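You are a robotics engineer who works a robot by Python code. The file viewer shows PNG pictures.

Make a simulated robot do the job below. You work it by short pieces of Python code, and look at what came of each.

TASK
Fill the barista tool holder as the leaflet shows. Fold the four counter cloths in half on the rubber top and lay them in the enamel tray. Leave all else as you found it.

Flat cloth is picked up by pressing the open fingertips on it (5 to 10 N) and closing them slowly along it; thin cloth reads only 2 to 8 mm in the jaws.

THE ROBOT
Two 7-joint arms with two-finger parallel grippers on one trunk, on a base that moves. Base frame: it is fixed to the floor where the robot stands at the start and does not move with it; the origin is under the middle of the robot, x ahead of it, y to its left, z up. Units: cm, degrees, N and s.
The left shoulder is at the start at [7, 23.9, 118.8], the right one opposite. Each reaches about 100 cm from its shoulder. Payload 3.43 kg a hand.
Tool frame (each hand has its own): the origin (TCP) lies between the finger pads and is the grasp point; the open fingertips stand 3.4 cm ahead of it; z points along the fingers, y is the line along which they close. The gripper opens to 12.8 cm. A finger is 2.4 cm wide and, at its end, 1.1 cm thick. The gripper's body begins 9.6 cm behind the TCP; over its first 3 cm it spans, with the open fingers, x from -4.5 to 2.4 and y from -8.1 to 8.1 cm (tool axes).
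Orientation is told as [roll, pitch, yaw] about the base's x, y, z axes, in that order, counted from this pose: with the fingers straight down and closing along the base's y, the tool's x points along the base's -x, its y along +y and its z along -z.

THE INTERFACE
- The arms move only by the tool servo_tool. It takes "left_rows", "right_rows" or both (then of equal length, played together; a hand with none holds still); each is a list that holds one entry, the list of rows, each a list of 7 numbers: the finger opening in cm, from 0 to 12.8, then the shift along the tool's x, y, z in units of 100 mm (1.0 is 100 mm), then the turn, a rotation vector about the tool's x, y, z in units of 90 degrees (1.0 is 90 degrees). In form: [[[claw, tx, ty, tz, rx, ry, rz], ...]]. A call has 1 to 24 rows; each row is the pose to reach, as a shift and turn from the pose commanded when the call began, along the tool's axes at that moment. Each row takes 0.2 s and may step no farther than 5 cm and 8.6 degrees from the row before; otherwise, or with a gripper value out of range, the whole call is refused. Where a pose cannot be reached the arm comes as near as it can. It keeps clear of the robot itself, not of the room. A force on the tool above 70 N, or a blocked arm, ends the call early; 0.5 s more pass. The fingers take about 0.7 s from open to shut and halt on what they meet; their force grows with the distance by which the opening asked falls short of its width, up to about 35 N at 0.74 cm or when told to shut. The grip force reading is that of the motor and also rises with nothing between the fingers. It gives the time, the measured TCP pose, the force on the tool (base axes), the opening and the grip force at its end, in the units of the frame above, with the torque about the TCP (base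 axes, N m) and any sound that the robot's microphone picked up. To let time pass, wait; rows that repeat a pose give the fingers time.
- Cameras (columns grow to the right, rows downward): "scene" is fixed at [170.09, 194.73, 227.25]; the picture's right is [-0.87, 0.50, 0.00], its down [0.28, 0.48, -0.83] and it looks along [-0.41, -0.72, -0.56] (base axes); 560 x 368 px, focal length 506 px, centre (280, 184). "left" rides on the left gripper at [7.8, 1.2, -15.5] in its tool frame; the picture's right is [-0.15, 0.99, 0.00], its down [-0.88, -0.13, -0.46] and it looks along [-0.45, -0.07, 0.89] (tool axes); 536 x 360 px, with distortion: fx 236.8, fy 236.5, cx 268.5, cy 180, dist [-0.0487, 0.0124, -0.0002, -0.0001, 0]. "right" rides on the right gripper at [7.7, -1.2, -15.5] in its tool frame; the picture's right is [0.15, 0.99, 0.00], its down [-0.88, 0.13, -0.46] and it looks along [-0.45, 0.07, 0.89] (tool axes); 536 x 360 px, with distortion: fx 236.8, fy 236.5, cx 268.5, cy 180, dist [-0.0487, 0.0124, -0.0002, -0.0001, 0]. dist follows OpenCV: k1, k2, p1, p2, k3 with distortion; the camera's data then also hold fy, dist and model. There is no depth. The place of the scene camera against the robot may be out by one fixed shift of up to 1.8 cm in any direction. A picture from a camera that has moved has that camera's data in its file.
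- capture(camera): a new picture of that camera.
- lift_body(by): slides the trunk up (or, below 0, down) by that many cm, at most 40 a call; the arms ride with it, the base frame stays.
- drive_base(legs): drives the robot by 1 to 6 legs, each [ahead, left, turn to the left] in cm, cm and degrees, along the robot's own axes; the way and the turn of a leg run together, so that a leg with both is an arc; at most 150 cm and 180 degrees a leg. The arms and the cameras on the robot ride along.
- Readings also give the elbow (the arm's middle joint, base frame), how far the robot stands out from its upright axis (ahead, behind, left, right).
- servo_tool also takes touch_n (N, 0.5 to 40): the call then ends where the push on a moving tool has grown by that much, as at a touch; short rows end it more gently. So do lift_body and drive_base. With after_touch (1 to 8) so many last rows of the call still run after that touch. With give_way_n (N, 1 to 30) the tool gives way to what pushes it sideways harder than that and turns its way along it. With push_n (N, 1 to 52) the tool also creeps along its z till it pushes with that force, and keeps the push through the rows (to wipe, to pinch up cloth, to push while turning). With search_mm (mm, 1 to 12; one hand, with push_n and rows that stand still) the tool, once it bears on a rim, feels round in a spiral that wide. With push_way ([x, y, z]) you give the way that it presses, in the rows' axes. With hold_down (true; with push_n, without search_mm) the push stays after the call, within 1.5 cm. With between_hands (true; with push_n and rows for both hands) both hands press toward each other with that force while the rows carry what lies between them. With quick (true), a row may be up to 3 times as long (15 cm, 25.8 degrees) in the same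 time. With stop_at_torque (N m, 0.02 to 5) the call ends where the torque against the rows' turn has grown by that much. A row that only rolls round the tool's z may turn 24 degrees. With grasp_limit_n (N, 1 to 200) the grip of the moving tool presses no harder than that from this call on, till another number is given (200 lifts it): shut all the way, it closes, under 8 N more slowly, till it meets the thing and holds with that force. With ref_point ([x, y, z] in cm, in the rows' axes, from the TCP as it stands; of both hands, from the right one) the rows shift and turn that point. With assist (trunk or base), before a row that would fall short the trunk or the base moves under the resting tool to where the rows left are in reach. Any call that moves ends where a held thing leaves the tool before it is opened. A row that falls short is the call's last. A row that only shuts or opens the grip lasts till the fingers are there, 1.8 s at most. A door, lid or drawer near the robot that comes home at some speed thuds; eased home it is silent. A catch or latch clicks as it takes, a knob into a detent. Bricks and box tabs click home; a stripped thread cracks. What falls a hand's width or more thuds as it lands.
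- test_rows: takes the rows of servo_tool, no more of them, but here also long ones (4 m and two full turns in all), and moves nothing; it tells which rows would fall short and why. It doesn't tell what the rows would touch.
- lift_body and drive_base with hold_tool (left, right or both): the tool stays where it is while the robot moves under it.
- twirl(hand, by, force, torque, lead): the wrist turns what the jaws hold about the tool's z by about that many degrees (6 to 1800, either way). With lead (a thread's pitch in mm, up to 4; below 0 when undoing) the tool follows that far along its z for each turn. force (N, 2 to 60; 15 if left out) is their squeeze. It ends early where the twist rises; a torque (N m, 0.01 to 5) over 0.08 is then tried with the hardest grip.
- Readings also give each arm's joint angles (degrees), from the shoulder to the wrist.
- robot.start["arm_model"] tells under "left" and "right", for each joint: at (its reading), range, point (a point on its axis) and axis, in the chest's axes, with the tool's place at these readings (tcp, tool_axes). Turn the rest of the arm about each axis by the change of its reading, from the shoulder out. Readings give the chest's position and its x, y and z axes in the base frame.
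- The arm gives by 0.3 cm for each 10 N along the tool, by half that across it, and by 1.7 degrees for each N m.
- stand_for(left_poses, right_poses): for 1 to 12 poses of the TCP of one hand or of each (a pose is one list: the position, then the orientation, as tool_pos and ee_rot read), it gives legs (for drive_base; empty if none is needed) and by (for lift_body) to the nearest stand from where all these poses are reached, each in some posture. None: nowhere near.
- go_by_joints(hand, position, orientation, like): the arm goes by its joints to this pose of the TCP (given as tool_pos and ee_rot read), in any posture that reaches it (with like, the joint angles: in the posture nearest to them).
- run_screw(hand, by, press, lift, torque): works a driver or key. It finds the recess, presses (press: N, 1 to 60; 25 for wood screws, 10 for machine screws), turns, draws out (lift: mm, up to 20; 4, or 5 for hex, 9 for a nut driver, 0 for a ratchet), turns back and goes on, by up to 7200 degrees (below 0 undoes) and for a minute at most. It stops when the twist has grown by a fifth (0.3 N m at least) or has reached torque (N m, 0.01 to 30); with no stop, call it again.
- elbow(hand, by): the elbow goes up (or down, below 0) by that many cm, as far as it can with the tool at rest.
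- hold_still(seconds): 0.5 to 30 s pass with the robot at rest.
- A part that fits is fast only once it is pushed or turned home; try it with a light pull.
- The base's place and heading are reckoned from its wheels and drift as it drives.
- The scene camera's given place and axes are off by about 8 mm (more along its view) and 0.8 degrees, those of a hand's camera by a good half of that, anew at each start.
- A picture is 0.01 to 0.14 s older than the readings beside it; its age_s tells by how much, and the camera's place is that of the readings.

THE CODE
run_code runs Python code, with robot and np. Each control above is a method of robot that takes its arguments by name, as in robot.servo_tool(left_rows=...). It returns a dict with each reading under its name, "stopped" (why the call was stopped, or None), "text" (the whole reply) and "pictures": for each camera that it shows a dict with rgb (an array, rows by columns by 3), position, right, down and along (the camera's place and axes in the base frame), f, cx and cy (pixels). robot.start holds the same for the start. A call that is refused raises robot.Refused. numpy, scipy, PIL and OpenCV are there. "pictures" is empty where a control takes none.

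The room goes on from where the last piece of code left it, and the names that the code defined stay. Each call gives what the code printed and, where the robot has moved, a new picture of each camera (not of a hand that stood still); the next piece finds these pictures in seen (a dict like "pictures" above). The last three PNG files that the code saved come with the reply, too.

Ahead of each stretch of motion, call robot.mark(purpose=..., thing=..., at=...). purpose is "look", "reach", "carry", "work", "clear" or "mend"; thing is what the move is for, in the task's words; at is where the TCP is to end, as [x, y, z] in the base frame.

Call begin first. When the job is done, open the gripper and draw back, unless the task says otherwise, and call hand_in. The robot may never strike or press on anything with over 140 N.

Request:
begin()

```text
The code runs in /workdir/runs/start0.
t: 0.0
left_tool_pos: [49.24, 43.86, 113.41]
left_ee_rot: [0.0, 0.1, 0.0]
left_force: [0.0, 0.0, 0.0]
left_ft_torque: [0.0, 0.0, 0.0]
left_opening: 12.8
left_gripper_force: 0.0
left_joint angles: [-19.0, 126.6, 21.5, 110.0, 122.2, -77.5, 29.5]
left_elbow: [18.5, 57.6, 142.8]
right_tool_pos: [36.12, -2.16, 110.11]
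right_ee_rot: [0.1, 0.1, 0.0]
right_force: [0.0, 0.0, 0.0]
right_ft_torque: [0.0, 0.0, 0.0]
right_opening: 12.8
right_gripper_force: 0.0
right_joint angles: [101.4, 16.9, -72.9, 130.4, -68.5, 97.9, -63.3]
right_elbow: [47.9, -33.4, 128.0]
trunk travel left (down, up): [-66.8, 27.2]
robot x, y, heading: [0.13, -0.04, 0.0]
stands out: [56.0, 30.0, 67.0, 41.0]
chest position: [0.4, 0.17, 118.74]
chest axes: [[1.0, 0.0, -0.0034], [0.0, 1.0, -0.0015], [0.0034, 0.0015, 1.0]]
at 0 s; pictures: scene, right, left
```

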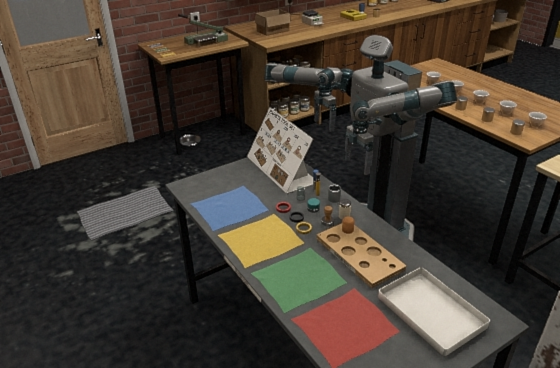

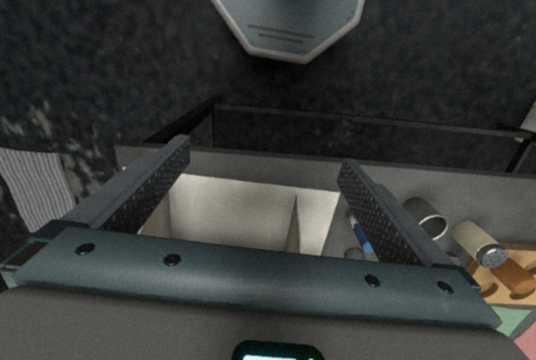

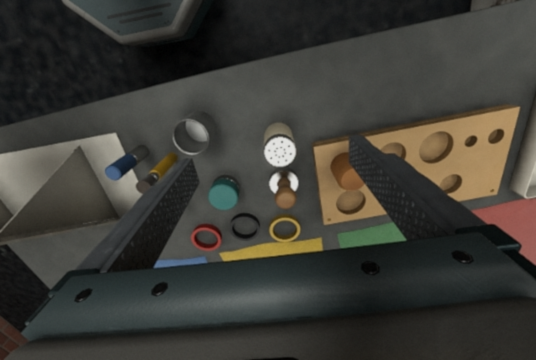

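```python
from PIL import Image
import numpy as np, cv2
print(robot.start.keys())
P=robot.start['pictures']
for k,v in P.items():
    print(k,{a:b for a,b in v.items() if a!='rgb'})
def crop(im,box,s,name):
    i=Image.fromarray(im).crop(box); i=i.resize((int(i.width*s),int(i.height*s)),Image.LANCZOS); i.save(name)
crop(P['scene']['rgb'],(150,90,550,368),3.5,'a.png')
crop(P['scene']['rgb'],(235,100,385,250),8,'b.png')
crop(P['left']['rgb'],(0,0,536,360),2.6,'c.png')
print(robot.start['arm_model'])
print(dir(robot))
```

```text
dict_keys(['stopped', 'text', 't', 'left_tool_pos', 'left_ee_rot', 'left_force', 'left_ft_torque', 'left_opening', 'left_gripper_force', 'left_joint angles', 'left_elbow', 'right_tool_pos', 'right_ee_rot', 'right_force', 'right_ft_torque', 'right_opening', 'right_gripper_force', 'right_joint angles', 'right_elbow', 'trunk travel left (down, up)', 'robot x, y, heading', 'stands out', 'chest position', 'chest axes', 'pictures', 'arm_model'])
scene {'position': array([170.09, 194.73, 227.25]), 'right': array([-0.8665,  0.4992,  0.    ]), 'down': array([ 0.2781,  0.4828, -0.8304]), 'along': array([-0.4145, -0.7195, -0.5572]), 'f': 505.5, 'cx': 280.0, 'cy': 184.0, 'age_s': 0.109}
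right {'position': array([ 28.4 ,  -3.31, 125.65]), 'right': array([-0.1451,  0.9894,  0.0016]), 'down': array([0.8814, 0.1286, 0.4545]), 'along': array([ 0.4494,  0.0674, -0.8908]), 'f': 236.8, 'cx': 268.5, 'cy': 180.0, 'fy': 236.5, 'dist': array([-0.0487,  0.0124, -0.0002, -0.0001,  0.    ]), 'model': 'radial', 'age_s': 0.05}
left {'position': array([ 41.51,  45.13, 128.96]), 'right': array([ 0.1476,  0.989 , -0.0012]), 'down': array([ 0.8808, -0.1309,  0.4552]), 'along': array([ 0.45  , -0.0682, -0.8904]), 'f': 236.8, 'cx': 268.5, 'cy': 180.0, 'fy': 236.5, 'dist': array([-0.0487,  0.0124, -0.0002, -0.0001,  0.    ]), 'model': 'radial', 'age_s': 0.031}
{'left': {'at': [-19.02, 126.58, 21.55, 110.01, 122.16, -77.45, 29.5], 'range': [[-66.0, 170.0], [-23.0, 147.0], [-147.0, 147.0], [2.0, 144.0], [-164.0, 164.0], [-115.0, 115.0], [-172.0, 172.0]], 'point': [[6.6, 16.16, 0.08], [6.6, 23.77, 0.09], [9.07, 34.08, 7.36], [18.02, 57.42, 24.24], [28.86, 54.47, 23.65], [48.34, 43.48, 18.76], [48.37, 43.49, 13.26]], 'axis': [[0.0, -1.0, -0.0015], [0.9465, 0.0005, -0.3227], [-0.1923, -0.8022, -0.5652], [0.1066, 0.5555, -0.8247], [-0.8508, 0.4802, 0.2134], [-0.4924, -0.8704, -0.0046], [-0.0056, -0.002, 1.0]], 'slides': [False, False, False, False, False, False, False], 'tcp': [48.47, 43.53, -4.84], 'tool_axes': [[-1.0, -0.0001, -0.0056], [-0.0001, 1.0, 0.002], [0.0056, 0.002, -1.0]]}, 'right': {'at': [101.36, 16.87, -72.88, 130.36, -68.47, 97.89, -63.34], 'range': [[-66.0, 170.0], [-23.0, 147.0], [-147.0, 147.0], [2.0, 144.0], [-164.0, 164.0], [-115.0, 115.0], [-172.0, 172.0]], 'point': [[6.6, -16.5, 0.03], [6.6, -24.12, 0.02], [18.65, -27.85, 2.48], [47.46, -33.57, 9.34], [45.45, -22.84, 12.05], [35.26, -2.59, 15.24], [35.29, -2.56, 9.74]], 'axis': [[0.0, -1.0, -0.0015], [0.2003,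 0.0014, -0.9797], [0.9376, -0.2904, 0.1912], [-0.2751, -0.283, 0.9188], [-0.445, 0.8846, 0.1393], [-0.8937, -0.4486, -0.0063], [0.0048, 0.0046, -1.0]], 'slides': [False, False, False, False, False, False, False], 'tcp': [35.37, -2.48, -8.36], 'tool_axes': [[-1.0, 0.0001, -0.0048], [0.0, 1.0, 0.0046], [0.0048, 0.0046, -1.0]]}}
['Refused', '__class__', '__delattr__', '__dict__', '__dir__', '__doc__', '__eq__', '__firstlineno__', '__format__', '__ge__', '__getattr__', '__getattribute__', '__getstate__', '__gt__', '__hash__', '__init__', '__init_subclass__', '__le__', '__lt__', '__module__', '__ne__', '__new__', '__reduce__', '__reduce_ex__', '__repr__', '__setattr__', '__sizeof__', '__static_attributes__', '__str__', '__subclasshook__', '__weakref__', '_answer', '_n', 'start']
at 0 s; pictures: a.png, b.png, c.png
```

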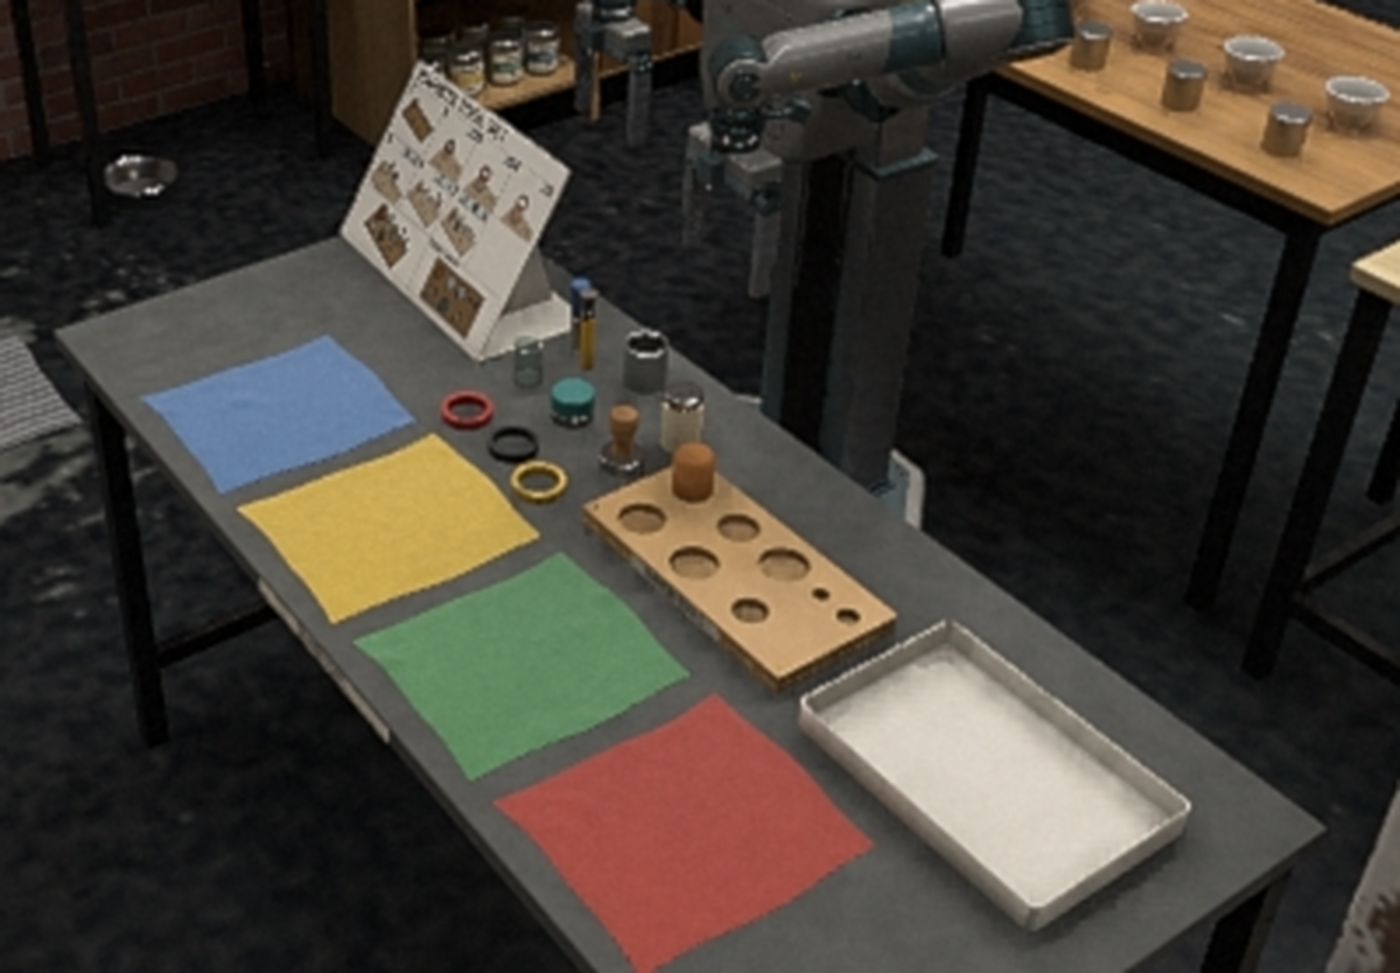

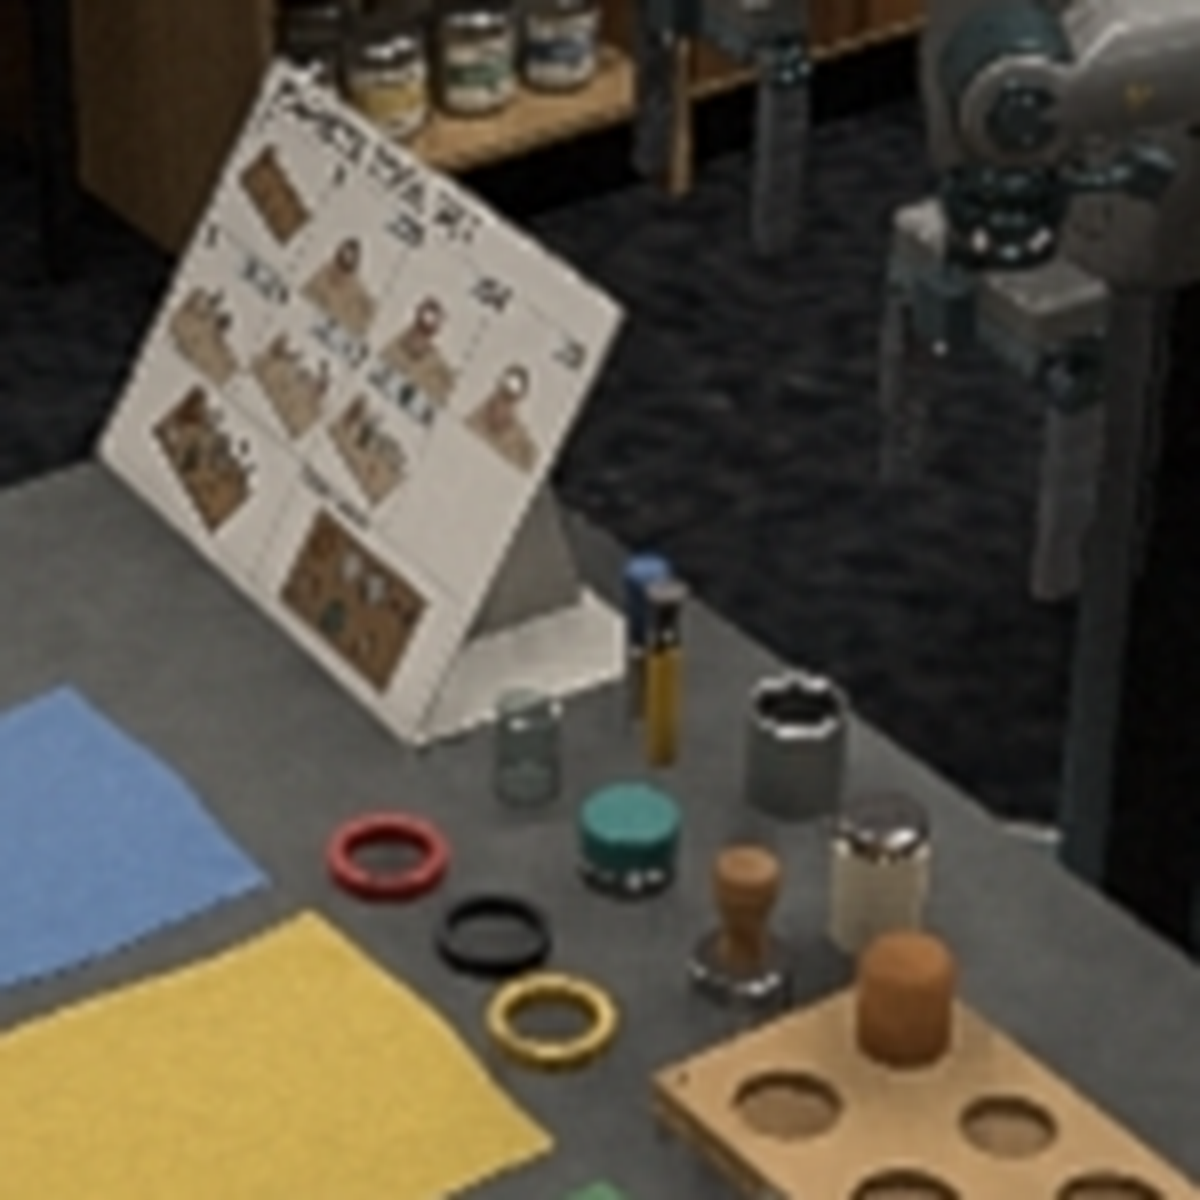

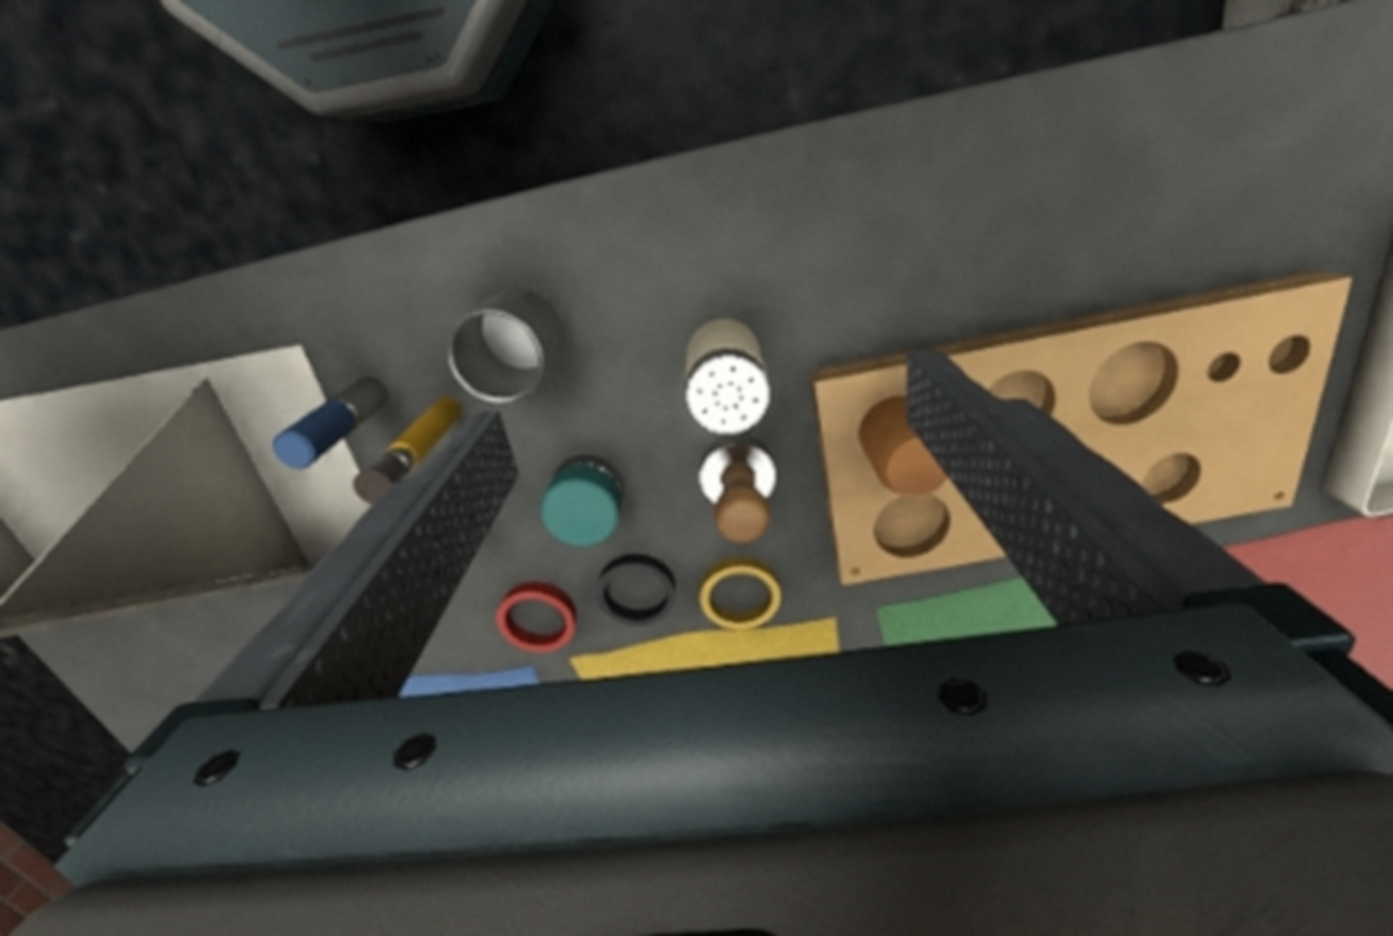

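```python
from scipy.spatial.transform import Rotation as Rot
def ray(p,u,v):
    if 'dist' in p:
        K=np.array([[p['f'],0,p['cx']],[0,p['fy'],p['cy']],[0,0,1]])
        x,y=cv2.undistortPoints(np.array([[[u,v]]],float),K,np.array(p['dist']))[0,0]
    else:
        x,y=(u-p['cx'])/p['f'],(v-p['cy'])/p['f']
    d=np.array(p['along'])+x*np.array(p['right'])+y*np.array(p['down'])
    return np.array(p['position']),d/np.linalg.norm(d)
def onz(p,u,v,z):
    o,d=ray(p,u,v); return o+d*(z-o[2])/d[2]
def proj(p,X):
    X=np.atleast_2d(np.array(X,float))-p['position']
    c=np.stack([X@p['right'],X@p['down'],X@p['along']],1)
    x,y=c[:,0]/c[:,2],c[:,1]/c[:,2]
    if 'dist' in p:
        k1,k2,p1,p2,k3=p['dist']; r2=x*x+y*y; f=1+k1*r2+k2*r2*r2
        x,y=x*f+2*p1*x*y+p2*(r2+2*x*x),y*f+p1*(r2+2*y*y)+2*p2*x*y
        return np.stack([p['cx']+p['f']*x,p['cy']+p['fy']*y],1)
    return np.stack([p['cx']+p['f']*x,p['cy']+p['f']*y],1)
def tri(obs):
    A=np.zeros((3,3));b=np.zeros(3);R=[]
    for p,u,v in obs:
        o,d=ray(p,u,v);M=np.eye(3)-np.outer(d,d);A+=M;b+=M@o;R.append((o,M))
    X=np.linalg.solve(A,b)
    return X.round(2),[round(float(np.linalg.norm(M@(X-o))),2) for o,M in R]
np.set_printoptions(suppress=True,precision=2,linewidth=150)
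S=P['scene'];L=P['left'];R=P['right']
sa=lambda x,y:(150+x/3.5-.5,90+y/3.5-.5)
sb=lambda x,y:(235+x/8-.5,100+y/8-.5)
lc=lambda x,y:(x/2.6-.5,y/2.6-.5)
for n,a,b in [('red',sb(388,855),lc(537,617)),('black',sb(495,935),lc(638,586)),('yel',sb(552,1018),lc(740,594)),('teal top',sb(630,812),lc(581,510)),('hc',sb(655,1078),lc(843,584)),('h2',sa(778,681),lc(1291,505)),('h3',sa(896,617),lc(1351,278)),('leafbase',sb(622,665),lc(303,346)),('yelcorner',sa(539,537),lc(836,619)),('yelc2',sa(433,433),lc(570,657)),('green',sa(560,553),lc(877,607))]:
    print(n,tri([(S,*a),(L,*b)]))
```

```text
red (array([73.61, 27.51, 86.78]), [1.97, 1.97])
black (array([72.03, 36.61, 86.08]), [2.0, 2.0])
yel (array([73.75, 45.15, 86.46]), [2.09, 2.09])
teal top (array([61.8 , 34.8 , 89.96]), [2.01, 2.01])
hc (array([72.89, 53.76, 87.75]), [2.2, 2.2])
h2 (array([71.48, 90.29, 87.38]), [1.88, 1.88])
h3 (array([53.45, 89.41, 87.2 ]), [1.69, 1.69])
leafbase (array([48.71, 15.25, 84.27]), [1.37, 1.37])
yelcorner (array([78.95, 53.33, 85.14]), [2.08, 2.08])
yelc2 (array([79.53, 28.69, 85.72]), [1.92, 1.92])
green (array([78.32, 57.08, 84.95]), [2.07, 2.07])
at 0 s; pictures: none, as the robot has not moved
```

```python
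def avg(cam,n=8):
    acc=None
    for i in range(n):
        r=robot.capture(camera=cam); p=r['pictures'][cam]
        acc=p['rgb'].astype(float) if acc is None else acc+p['rgb']
    p=dict(p); p['rgb']=np.clip(acc/n+.5,0,255).astype(np.uint8); return p
S0=avg('scene',12);L0=avg('left',4);R0=avg('right',6)
crop(S0['rgb'],(0,0,560,368),2.8,'a.png')
crop(R0['rgb'],(0,0,536,360),2.6,'b.png')
crop(S0['rgb'],(240,100,320,200),12,'c.png')
print(robot.capture(camera='scene')['text'])
```

```text
taken
at 0 s; pictures: a.png, b.png, c.png
```

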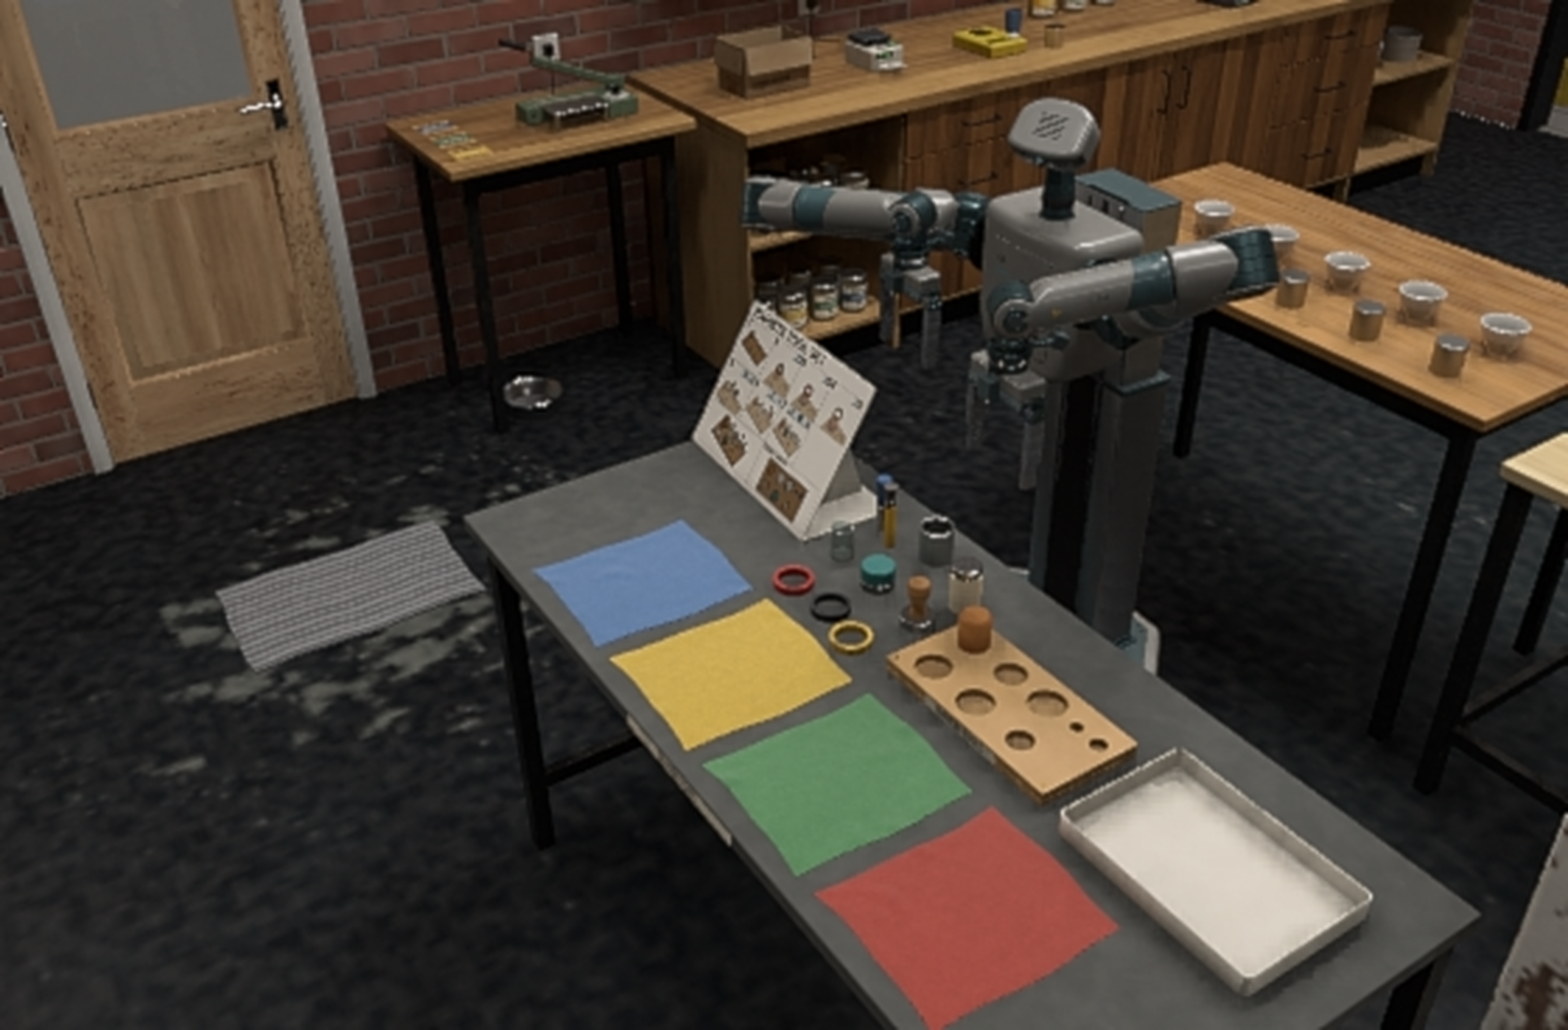

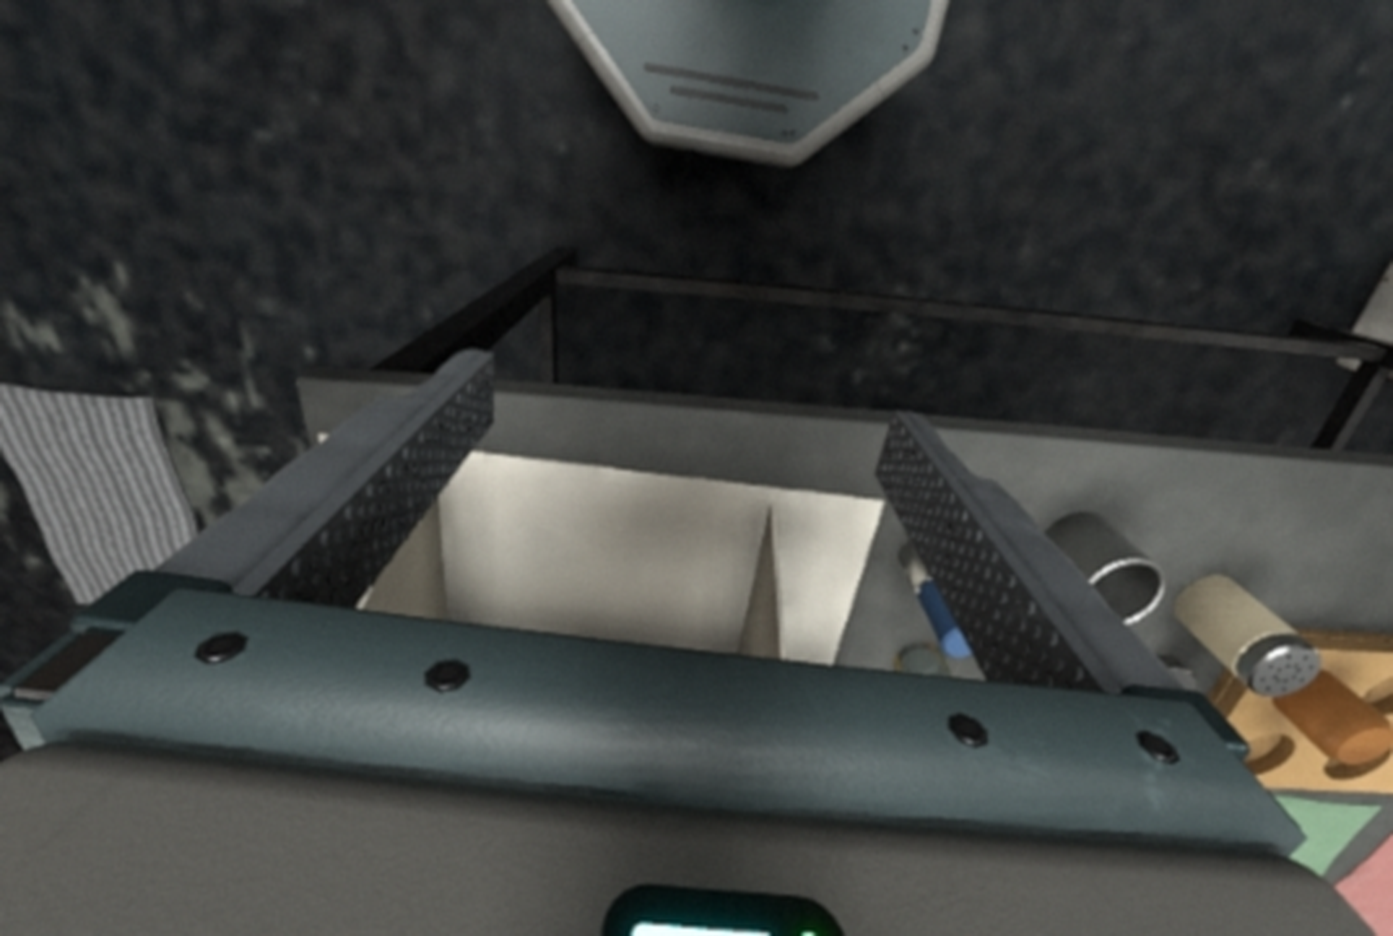

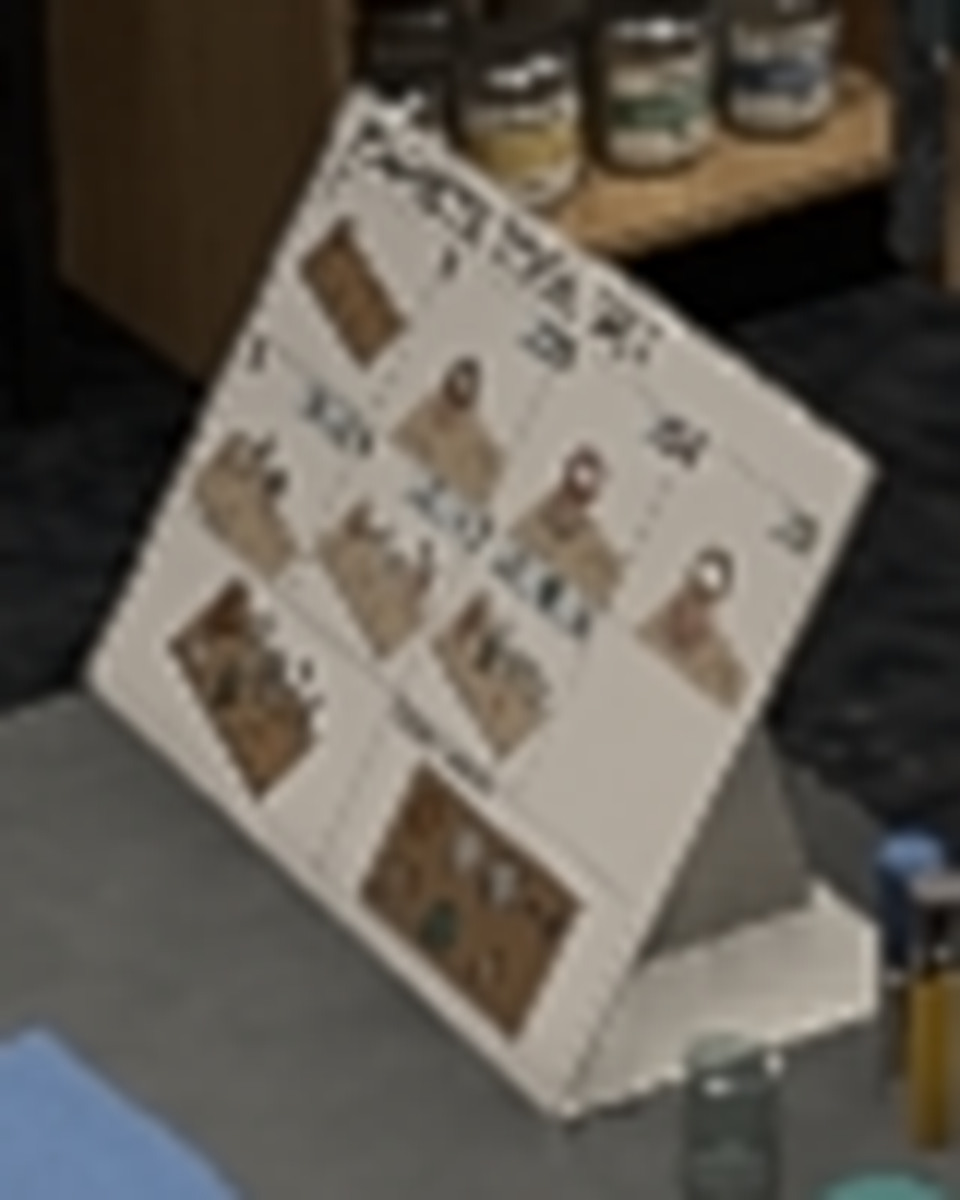

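```python
from scipy.optimize import least_squares
sc=lambda x,y:(x/2.8-.5,y/2.8-.5)
# left/right triangulation
for n,a,b in [('leafbase',lc(303,346),lc(884,499)),('shaker top',lc(727,393),lc(1283,667)),('blue top',lc(295,448),lc(960,644)),('cup rim',lc(496,355),lc(1123,592)),('green',lc(877,607),lc(1277,797))]:
    print(n,tri([(L,*a),(R,*b)]))
def adj(p,d):
    q=dict(p);Rm=Rot.from_rotvec(np.radians(d[3:6])).as_matrix()
    q['position']=p['position']+d[:3]
    for k in('right','down','along'):q[k]=Rm@p[k]
    return q
pts=[ # name, S, L, R, ontable
('red',sb(388,855),lc(537,617),None,1.1),('black',sb(495,935),lc(638,586),None,1.1),('yel',sb(552,1018),lc(740,594),None,1.1),('teal',sb(630,812),lc(581,510),None,None),('hc',sb(655,1078),lc(843,584),None,None),('h2',sa(778,681),lc(1291,505),None,None),('h3',sa(896,617),lc(1351,278),None,None),('yc',sa(539,537),lc(836,619),None,.1),('yc2',sa(433,433),lc(570,657),None,.1),('green',sa(560,553),lc(877,607),None,.1),
('shaker',sb(881,822),lc(727,393),lc(1283,667),None),('blue',sb(648,568),lc(295,448),lc(960,644),None),('cup',sb(797,705),lc(496,355),lc(1123,592),None),('leafb',None,lc(303,346),lc(884,499),.3),('tamp',sb(747,865),lc(743,520),None,None),('post',sb(905,955),None,lc(1366,743),None)]
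def res(x):
    cs=[adj(S,x[0:6]),adj(L,x[6:12]),adj(R,x[12:18])];zt=x[18];X=x[19:].reshape(-1,3);r=[]
    for (n,a,b,c,t),Xi in zip(pts,X):
        for cam,o in zip(cs,(a,b,c)):
            if o is not None:r+=list((proj(cam,Xi)[0]-o)/0.7)
        if t is not None:r.append((Xi[2]-zt-t)/0.15)
    r+=list(x[0:3]/1.3)+list(x[3:6]/.6)+list(x[6:9]/.3)+list(x[9:12]/.35)+list(x[12:15]/.3)+list(x[15:18]/.35)
    return np.array(r)
x0=np.r_[np.zeros(18),85,np.concatenate([onz(L,*(p[2] or (300,170)),86) for p in pts])]
s=least_squares(res,x0,loss='soft_l1');x=s.x
print(x[:19],s.cost)
for p,X in zip(pts,x[19:].reshape(-1,3)):print(p[0],X)
Sadj=x[:6].copy();Sc=adj(S0,Sadj);zt=x[18]
for n,uv in [('tabFL',sc(465,517)),('tabBR',sc(1479,914)),('tabF',sc(893,1028)),('blue',sc(535,572)),('blue',sc(683,519)),('blue',sc(751,589)),('blue',sc(597,646)),('yel',sc(611,659)),('yel',sc(687,749)),('gr',sc(704,765)),('gr',sc(799,874)),('gr',sc(972,792)),('red',sc(817,892)),('red',sc(993,806)),('red',sc(1118,928)),('leafL',sc(693,438)),('leafR',sc(803,539)),('tray',sc(1243,995)),('tray',sc(1063,838))]:
    print(n,onz(Sc,*uv,zt))
for n,uv in [('leg',sc(543,848)),('mat',sc(440,520)),('mat',sc(485,590)),('mat',sc(255,670)),('mat',sc(218,592)),('bowl',sc(531,397)),('smalltab',sc(500,430)),('smalltab',sc(680,378)),('door',sc(105,472)),('wall',sc(365,398)),('backtab',sc(1183,457)),('backtab',sc(1380,740)),('stool',sc(1425,793)),('cab',sc(720,365))]:
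    print(n,onz(Sc,*uv,0))
Rc=adj(R,x[12:18])
for n,uv,z in [('tabcorner',lc(298,378),zt),('edge',lc(1000,428),zt),('leg',lc(570,250),0),('leg2',lc(1297,322),0),('bar',lc(900,305),18),('base',lc(720,155),20)]:
    print(n,onz(Rc,*uv,z))
```

```text
leafbase (array([49.34, 14.13, 84.94]), [0.09, 0.09])
shaker top (array([54.87, 44.8 , 92.97]), [0.16, 0.16])
blue top (array([53.74, 17.86, 95.19]), [0.29, 0.29])
cup rim (array([50.83, 30.68, 91.37]), [0.22, 0.22])
green (array([70.68, 53.68, 93.65]), [1.39, 1.39])
[ 0.79 -0.39  0.38 -0.46 -0.21  0.77  0.06 -0.09  0.07 -0.21  0.06  0.07 -0.1   0.11 -0.1   0.01  0.05  0.11 84.98] 4.615965468592834
red [75.9  24.97 86.08]
black [73.9  34.63 86.  ]
yel [75.78 43.34 86.13]
teal [63.66 32.58 89.45]
hc [74.65 52.05 87.85]
h2 [72.35 88.15 87.82]
h3 [54.34 86.86 88.03]
yc [80.8 51.7 85.1]
yc2 [81.92 26.31 85.09]
green [80.01 55.47 85.07]
shaker [54.67 44.64 93.12]
blue [53.56 17.84 95.38]
cup [50.66 30.56 91.56]
leafb [49.17 14.09 85.27]
tamp [63.79 44.56 93.39]
post [61.06 55.91 93.57]
tabFL [117.85 -22.87  84.98]
tabBR [ 34.88 130.1   84.98]
tabF [109.13 107.68  84.98]
blue [112.88  -0.26  84.98]
blue [83.52 -2.46 84.98]
blue [82.82 22.57 84.98]
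blue [111.51  23.88  84.98]
yel [110.86  28.02  84.98]
yel [109.42  52.63  84.98]
gr [108.75  56.86  84.98]
gr [107.01  81.53  84.98]
gr [78.35 80.39 84.98]
red [106.49  85.35  84.98]
red [77.4  84.07 84.98]
red [ 76.33 109.21  84.98]
leafL [ 69.13 -27.76  84.98]
leafR [67.76 13.96 84.98]
tray [ 69.93 124.49  84.98]
tray [72.72 93.62 84.98]
leg [113.3  -19.24   0.  ]
mat [  93.09 -154.37    0.  ]
mat [  93.09 -115.05    0.  ]
mat [ 154.61 -111.37    0.  ]
mat [ 156.29 -150.1     0.  ]
bowl [  43.61 -211.42    0.  ]
smalltab [  60.12 -195.56    0.  ]
smalltab [  -5.44 -198.71    0.  ]
door [ 174.51 -231.62    0.  ]
wall [  92.11 -238.53    0.  ]
backtab [-117.98  -74.02    0.  ]
backtab [-69.6   45.66   0.  ]
stool [-64.62  62.75   0.  ]
cab [ -21.64 -200.43    0.  ]
tabcorner [ 45.73 -28.91  84.98]
edge [42.23 20.95 84.98]
leg [ 47.68 -25.56   0.  ]
leg2 [ 38.44 126.4    0.  ]
bar [45.59 34.86 18.  ]
base [27.14  0.05 20.  ]
at 0 s; pictures: none, as the robot has not moved
```

```python
def onplane(p,u,v,P0,n):
    o,d=ray(p,u,v);n=np.array(n,float);return o+d*((np.array(P0)-o)@n)/(d@n)
bl=np.array([69.13,-27.76,85]);br=np.array([67.76,13.96,85]);e=(br-bl)/np.linalg.norm(br-bl)
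print(onplane(Sc,*sc(877,388),br,e),onplane(Sc,*sc(755,299),bl,e))
R0m=np.diag([-1.,1,-1])
def RM(rpy): return Rot.from_euler('xyz',rpy,degrees=True).as_matrix()@R0m
def RPY(M): return Rot.from_matrix(M@R0m.T).as_euler('xyz',degrees=True)
AM=robot.start['arm_model']
def fk(h,q,chest,cax=np.eye(3)):
    m=AM[h];T=np.eye(4);pts=[]
    for i in range(7):
        a=np.array(m['axis'][i]);a=a/np.linalg.norm(a);p=np.array(m['point'][i])
        pts.append((T@np.r_[p,1])[:3])
        Ri=Rot.from_rotvec(a*np.radians(q[i]-m['at'][i])).as_matrix();Ti=np.eye(4);Ti[:3,:3]=Ri;Ti[:3,3]=p-Ri@p;T=T@Ti
    pos=(T@np.r_[m['tcp'],1])[:3];M=T[:3,:3]@np.array(m['tool_axes']).T
    return chest+cax@pos,cax@M,chest+np.array(pts)@cax.T
def ik(h,pos,M,chest,q0,cax=np.eye(3),w=0.003):
    rg=np.array(AM[h]['range'])
    def f(q):
        p,Mm,_=fk(h,q,chest,cax)
        return np.r_[p-pos,Rot.from_matrix(Mm@M.T).as_rotvec()*30,(q-q0)*w]
    s=least_squares(f,np.clip(q0,rg[:,0]+3.1,rg[:,1]-3.1),bounds=(rg[:,0]+3,rg[:,1]-3))
    return s.x,np.linalg.norm(s.fun[:6])
st=robot.start
for h in('left','right'):
    p,M,pts_=fk(h,st[h+'_joint angles'],np.array(st['chest position']),np.array(st['chest axes']).T)
    print(p,RPY(M),np.linalg.norm(pts_[3]-pts_[1]),np.linalg.norm(pts_[5]-pts_[3]))
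    print('cam in tool',RM(st[h+'_ee_rot']).T@(P[h]['position']-st[h+'_tool_pos']))
CAM={}
for h in('left','right'):
    M=RM(st[h+'_ee_rot']);p=P[h]
    CAM[h]=(M.T@(p['position']-st[h+'_tool_pos']),M.T@np.stack([p['right'],p['down'],p['along']],1))
def campose(h,pos,M):
    t,C=CAM[h];q=dict(P[h]);q.pop('rgb');q['position']=pos+M@t;A=M@C;q['right'],q['down'],q['along']=A.T;return q
```

```text
[ 52.78  13.47 111.14] [ 54.29 -28.25 111.49]
[ 48.82  43.71 113.67] [ 0.05 -0.05  0.04] 42.964839162509634 33.8180950252666
cam in tool [  7.76   1.27 -15.54]
[ 35.76  -2.35 110.27] [ 0.16 -0.16 -0.04] 42.96185804842179 33.814359302362675
cam in tool [  7.75  -1.12 -15.53]
at 0 s; pictures: none, as the robot has not moved
```

```python
from scipy.spatial.transform import Slerp
from scipy.ndimage import gaussian_filter1d
HS=('left','right')
cur={h:[np.array(st[h+'_tool_pos'],float),RM(st[h+'_ee_rot']),12.8] for h in HS}
last=st
def meas(h,r=None):
    r=r or last; return np.array(r[h+'_tool_pos'],float),RM(r[h+'_ee_rot'])
def sync(r,hs=HS):
    global last; last=r
    for h in hs: cur[h][0],cur[h][1]=meas(h,r)
def brief(r,hs=HS):
    print('t',r['t'],'stopped:',r['stopped'])
    for h in hs: print(' ',h,r[h+'_tool_pos'],r[h+'_ee_rot'],'F',r[h+'_force'],'T',r[h+'_ft_torque'],'open',r[h+'_opening'],'gf',r[h+'_gripper_force'],'q',r[h+'_joint angles'],'el',r[h+'_elbow'])
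    for l in r['text'].split('\n'):
        if not any(l.startswith(k) for k in('t:','left_','right_','trunk','robot x','stands','chest')): print('  >',l)
def path(W,v=4.2,w=7.5,sm=0.6,ease=1.5,start=None,nmin=1):
    # W: {hand:[(pos,M,open),...]} same count; v may be a list per segment
    hs=list(W);K={h:[tuple((start or cur)[h])]+list(W[h]) for h in hs};n=len(K[hs[0]])
    vs=v if hasattr(v,'__len__') else [v]*(n-1)
    T=[0]
    for i in range(1,n):
        d=max(max(np.linalg.norm(np.array(K[h][i][0])-K[h][i-1][0])/vs[i-1],np.degrees(Rot.from_matrix(K[h][i][1]@K[h][i-1][1].T).magnitude())/w) for h in hs)
        T.append(T[-1]+max(d,0.3))
    T=np.array(T);dt=0.05;pad=int(3*sm/dt)+1
    tt=np.linspace(0,T[-1],int(T[-1]/dt)+2)
    e=min(ease,T[-1]);N=max(nmin,int(np.ceil(T[-1]+e)));k=np.linspace(0,1,N+1)[1:]*(T[-1]+e)
    if e>0: u=np.where(k<e,k*k/(2*e),np.where(k>T[-1],T[-1]-(T[-1]+e-k)**2/(2*e),k-e/2))
    else: u=k
    out={}
    for h in hs:
        p=np.stack([np.interp(tt,T,[kk[0][j] for kk in K[h]]) for j in range(3)],1)
        q=Slerp(T,Rot.from_matrix([kk[1] for kk in K[h]]))(np.clip(tt,0,T[-1])).as_quat()
        for i in range(1,len(q)):
            if q[i]@q[i-1]<0:q[i]*=-1
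        A=np.c_[p,q]
        if sm>0 and n>2:
            B=np.pad(A,((pad,pad),(0,0)),mode='reflect',reflect_type='odd');A=gaussian_filter1d(B,sm/dt,axis=0,truncate=3)[pad:-pad]
        B=np.stack([np.interp(u,tt,A[:,j]) for j in range(7)],1);g=np.interp(u,T,[kk[2] for kk in K[h]])
        out[h]=[(B[i,:3],Rot.from_quat(B[i,3:]).as_matrix(),float(g[i])) for i in range(N)]
        out[h][-1]=(np.array(K[h][-1][0],float),K[h][-1][1],K[h][-1][2])
    return out
def torows(base,seq):
    p0,M0=base[0],base[1]
    return [[float(np.clip(g,0,12.8))]+list(map(float,M0.T@(p-p0)/10))+list(map(float,np.degrees(Rot.from_matrix(M0.T@M).as_rotvec())/90)) for p,M,g in seq]
def play(seqs,quiet=False,**kw):
    global last
    hs=list(seqs);N=len(seqs[hs[0]]);nc=int(np.ceil(N/24));b=np.linspace(0,N,nc+1).astype(int)
    for i in range(nc):
        a={h+'_rows':[torows(cur[h],seqs[h][b[i]:b[i+1]])] for h in hs}
        r=robot.servo_tool(**a,**kw);last=r
        for h in hs: cur[h]=list(seqs[h][b[i+1]-1])
        if r['stopped']:
            sync(r,hs);break
    if not quiet or r['stopped']:brief(r,hs)
    return r
def test(seqs):
    hs=list(seqs);N=len(seqs[hs[0]]);idx=np.unique(np.linspace(0,N-1,min(N,24)).round().astype(int))
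    r=robot.test_rows(**{h+'_rows':[torows(cur[h],[seqs[h][i] for i in idx])] for h in hs});print('TEST',N,r['text']);return r
def mark(p,t,at): robot.mark(purpose=p,thing=t,at=[float(a) for a in at])
def lookM(pitch,yaw=180): # fingers lean to -x by pitch
    return Rot.from_euler('y',pitch,degrees=True).as_matrix()@RM([0,0,yaw])
for dz in (0,8,16):
  chest=np.array([9.4,25.2,118.74+dz])
  for c,pt in [((76,-7,128),33),((85,-7,115),33)]:
    M=lookM(pt);pos=np.array(c)-M@CAM['right'][0]
    best=[]
    for q0 in ([101,17,-73,60,-68,98,100],[101,17,-73,60,-68,98,-160],[100,0,0,40,0,-100,0],[80,10,-40,40,40,-100,0],[100,20,-70,50,110,-100,0]):
        q,er=ik('right',pos,M,chest,np.array(q0,float));best.append((round(er,2),q.round()))
    print(dz,pos,M[:,2],best)
```

```text
0 [ 61.05  -8.12 119.2 ] [-0.54  0.   -0.84] [(np.float64(0.01), array([ 132.,   38., -131.,   83.,  -39.,  112.,   34.])), (np.float64(0.01), array([131., -20., 129.,  83.,  25., 101., -44.])), (np.float64(0.01), array([ 131.,  -20.,  129.,   83., -155., -101.,  136.])), (np.float64(0.01), array([ 132.,   38., -131.,   83.,  141., -112., -146.])), (np.float64(0.01), array([ 132.,   38., -131.,   83.,  141., -112., -146.]))]
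0 [ 70.05  -8.12 106.2 ] [-0.54  0.   -0.84] [(np.float64(0.0), array([ 108.,   34., -116.,   66.,  -54.,  112.,   29.])), (np.float64(0.02), array([103., -20., 105.,  66.,  51., 109., -47.])), (np.float64(0.03), array([ 103.,  -20.,  105.,   66., -129., -109.,  133.])), (np.float64(0.01), array([ 108.,   34., -116.,   66.,  126., -112., -151.])), (np.float64(0.01), array([ 108.,   34., -116.,   66.,  126., -112., -151.]))]
8 [ 61.05  -8.12 119.2 ] [-0.54  0.   -0.84] [(np.float64(0.0), array([ 116.,   45., -113.,   88.,  -50.,  112.,   43.])), (np.float64(0.01), array([127., -20., 133.,  88.,  28.,  92., -43.])), (np.float64(0.01), array([ 127.,  -20.,  133.,   88., -152.,  -92.,  137.])), (np.float64(0.01), array([ 116.,   45., -113.,   88.,  130., -112., -137.])), (np.float64(0.01), array([ 116.,   45., -113.,   88.,  130., -112., -137.]))]
8 [ 70.05  -8.12 106.2 ] [-0.54  0.   -0.84] [(np.float64(0.0), array([  95.,   37., -102.,   67.,  -66.,  112.,   32.])), (np.float64(0.02), array([ 98., -20., 109.,  67.,  53., 103., -45.])), (np.float64(0.03), array([  98.,  -20.,  108.,   67., -127., -103.,  135.])), (np.float64(0.01), array([  95.,   37., -102.,   67.,  114., -112., -148.])), (np.float64(0.0), array([  95.,   37., -102.,   67.,  114., -112., -148.]))]
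16 [ 61.05  -8.12 119.2 ] [-0.54  0.   -0.84] [(np.float64(0.0), array([100.,  48., -99.,  91., -60., 112.,  47.])), (np.float64(0.01), array([120., -20., 134.,  91.,  32.,  84., -43.])), (np.float64(0.01), array([ 120.,  -20.,  134.,   91., -148.,  -84.,  137.])), (np.float64(0.01), array([ 100.,   48.,  -99.,   91.,  120., -112., -133.])), (np.float64(0.0), array([ 100.,   48.,  -99.,   91.,  120., -112., -133.]))]
16 [ 70.05  -8.12 106.2 ] [-0.54  0.   -0.84] [(np.float64(0.0), array([ 83.,  36., -90.,  65., -77., 112.,  32.])), (np.float64(0.26), array([ 79., -20.,  83.,  64.,  77., 112., -48.])), (np.float64(0.26), array([  79.,  -20.,   83.,   65., -103., -112.,  132.])), (np.float64(0.01), array([  83.,   36.,  -90.,   65.,  103., -112., -148.])), (np.float64(0.0), array([  83.,   36.,  -90.,   65.,  103., -112., -148.]))]
at 0 s; pictures: none, as the robot has not moved
```

```python
print(robot.stand_for(right_poses=[[61,-8,119]+list(RPY(lookM(33))),[70,-8,106]+list(RPY(lookM(33)))],left_poses=[[76,25,88,0,0,0],[58,84,97,0,0,0]])['text'])
mark('look','leaflet',[45,23,120])
r=robot.lift_body(by=10);sync(r);brief(r)
r=robot.drive_base(legs=[[8,25,0]]);sync(r);print(r['text'])
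for yw in (90,-90):
    p0=cur['right'][0];p1=np.array([61,-8,119.5])
    s=path({'right':[((p0+p1)/2+[0,0,1],lookM(12,yw),12.8),(p1,lookM(33),12.8),(np.array([70,-8,106.5]),lookM(33),12.8)]});test(s)
```

```text
legs: [[15.0, 0.0, 0.0]]
by: 0.0
t 1.8 stopped: None
  left [49.26, 43.9, 123.29] [-0.1, 0.2, 0.0] F [0.0, 0.0, -0.1] T [0.01, 0.01, 0.0] open 12.8 gf 0.0 q [-19.0, 126.6, 21.4, 110.0, 122.2, -77.4, 29.4] el [18.5, 57.6, 152.8]
  right [36.15, -2.16, 119.99] [0.0, 0.2, 0.0] F [0.0, -0.2, 0.0] T [0.04, 0.0, -0.02] open 12.8 gf 0.1 q [101.4, 16.9, -73.0, 130.4, -68.4, 97.8, -63.3] el [47.9, -33.4, 137.9]
t: 4.3
left_tool_pos: [57.37, 68.8, 123.29]
left_ee_rot: [-0.2, 0.2, -0.2]
left_force: [0.3, 0.0, 0.1]
left_ft_torque: [-0.01, 0.05, 0.01]
left_opening: 12.8
left_gripper_force: 0.1
left_joint angles: [-19.0, 126.6, 21.5, 109.9, 122.3, -77.5, 29.4]
left_elbow: [26.6, 82.5, 152.8]
right_tool_pos: [44.05, 22.83, 120.05]
right_ee_rot: [-0.1, 0.2, -0.2]
right_force: [-0.3, -0.7, 0.0]
right_ft_torque: [0.14, -0.05, -0.01]
right_opening: 12.8
right_gripper_force: 0.0
right_joint angles: [101.5, 16.8, -73.0, 130.3, -68.3, 97.9, -63.3]
right_elbow: [55.7, -8.6, 138.0]
trunk travel left (down, up): [-76.7, 17.3]
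robot x, y, heading: [8.0, 24.91, -0.5]
stands out: [56.0, 30.0, 67.0, 41.0]
chest position: [8.39, 25.3, 128.67]
chest axes: [[1.0, -0.0039, -0.0036], [0.0039, 1.0, -0.0028], [0.0037, 0.0028, 1.0]]
TEST 30 right hand would fall short: row 11, 12, 13, 14, 15, 16, 17, 18, 19, 20, 21, 22 (row 11: joint 6, 7 at its end (1 is at the shoulder); short by 2.6 cm and 13.0 degrees; another posture of the arm reaches the last pose; with assist the robot looks for a place from which the rows are in reach)
TEST 30 every row is in reach
at 4 s; pictures: scene, right, left
```

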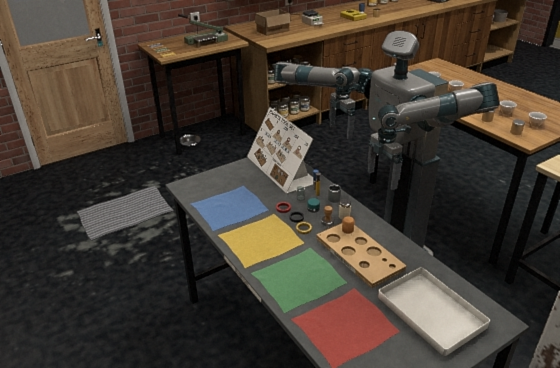

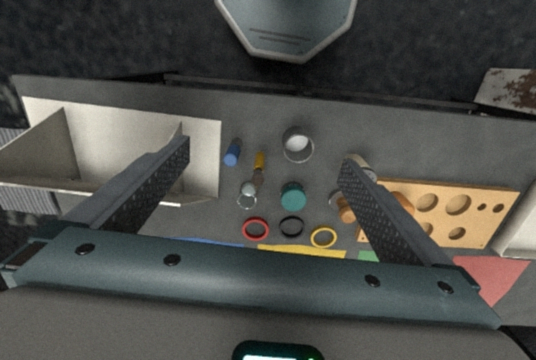

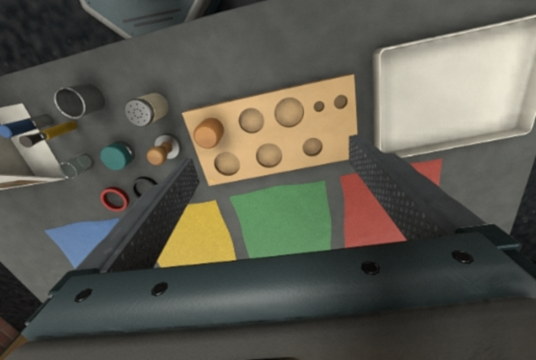

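```python
V={}
def shot(name,h,n=5):
    p=avg(h,n);p['h']=h;p['pose']=meas(h);V[name]=p;return p
L1=shot('L1','left');R1=shot('R1','right')
p0=cur['right'][0];p1=np.array([62,-8,118.5])
mark('look','leaflet',p1)
play(path({'right':[((p0+p1)/2+[0,0,1],lookM(12,-90),12.8),(p1,lookM(33),12.8)]}))
R2=shot('R2','right',12)
Image.fromarray(R2['rgb'][::-1,::-1]).resize((1608,1080),Image.LANCZOS).save('a.png')
```

```text
t 10.9 stopped: None
  right [61.89, -8.22, 118.45] [0.0, -32.9, -180.0] F [0.0, 1.2, 1.3] T [-0.14, -0.06, 0.09] open 12.8 gf 0.1 q [114.5, 42.9, -115.5, 85.6, -51.3, 109.3, 39.7] el [45.7, -26.2, 141.3]
  > right joints allow a turn about the tool's z of: [140.0, -210.0]
at 11 s; pictures: scene, right, a.png
```

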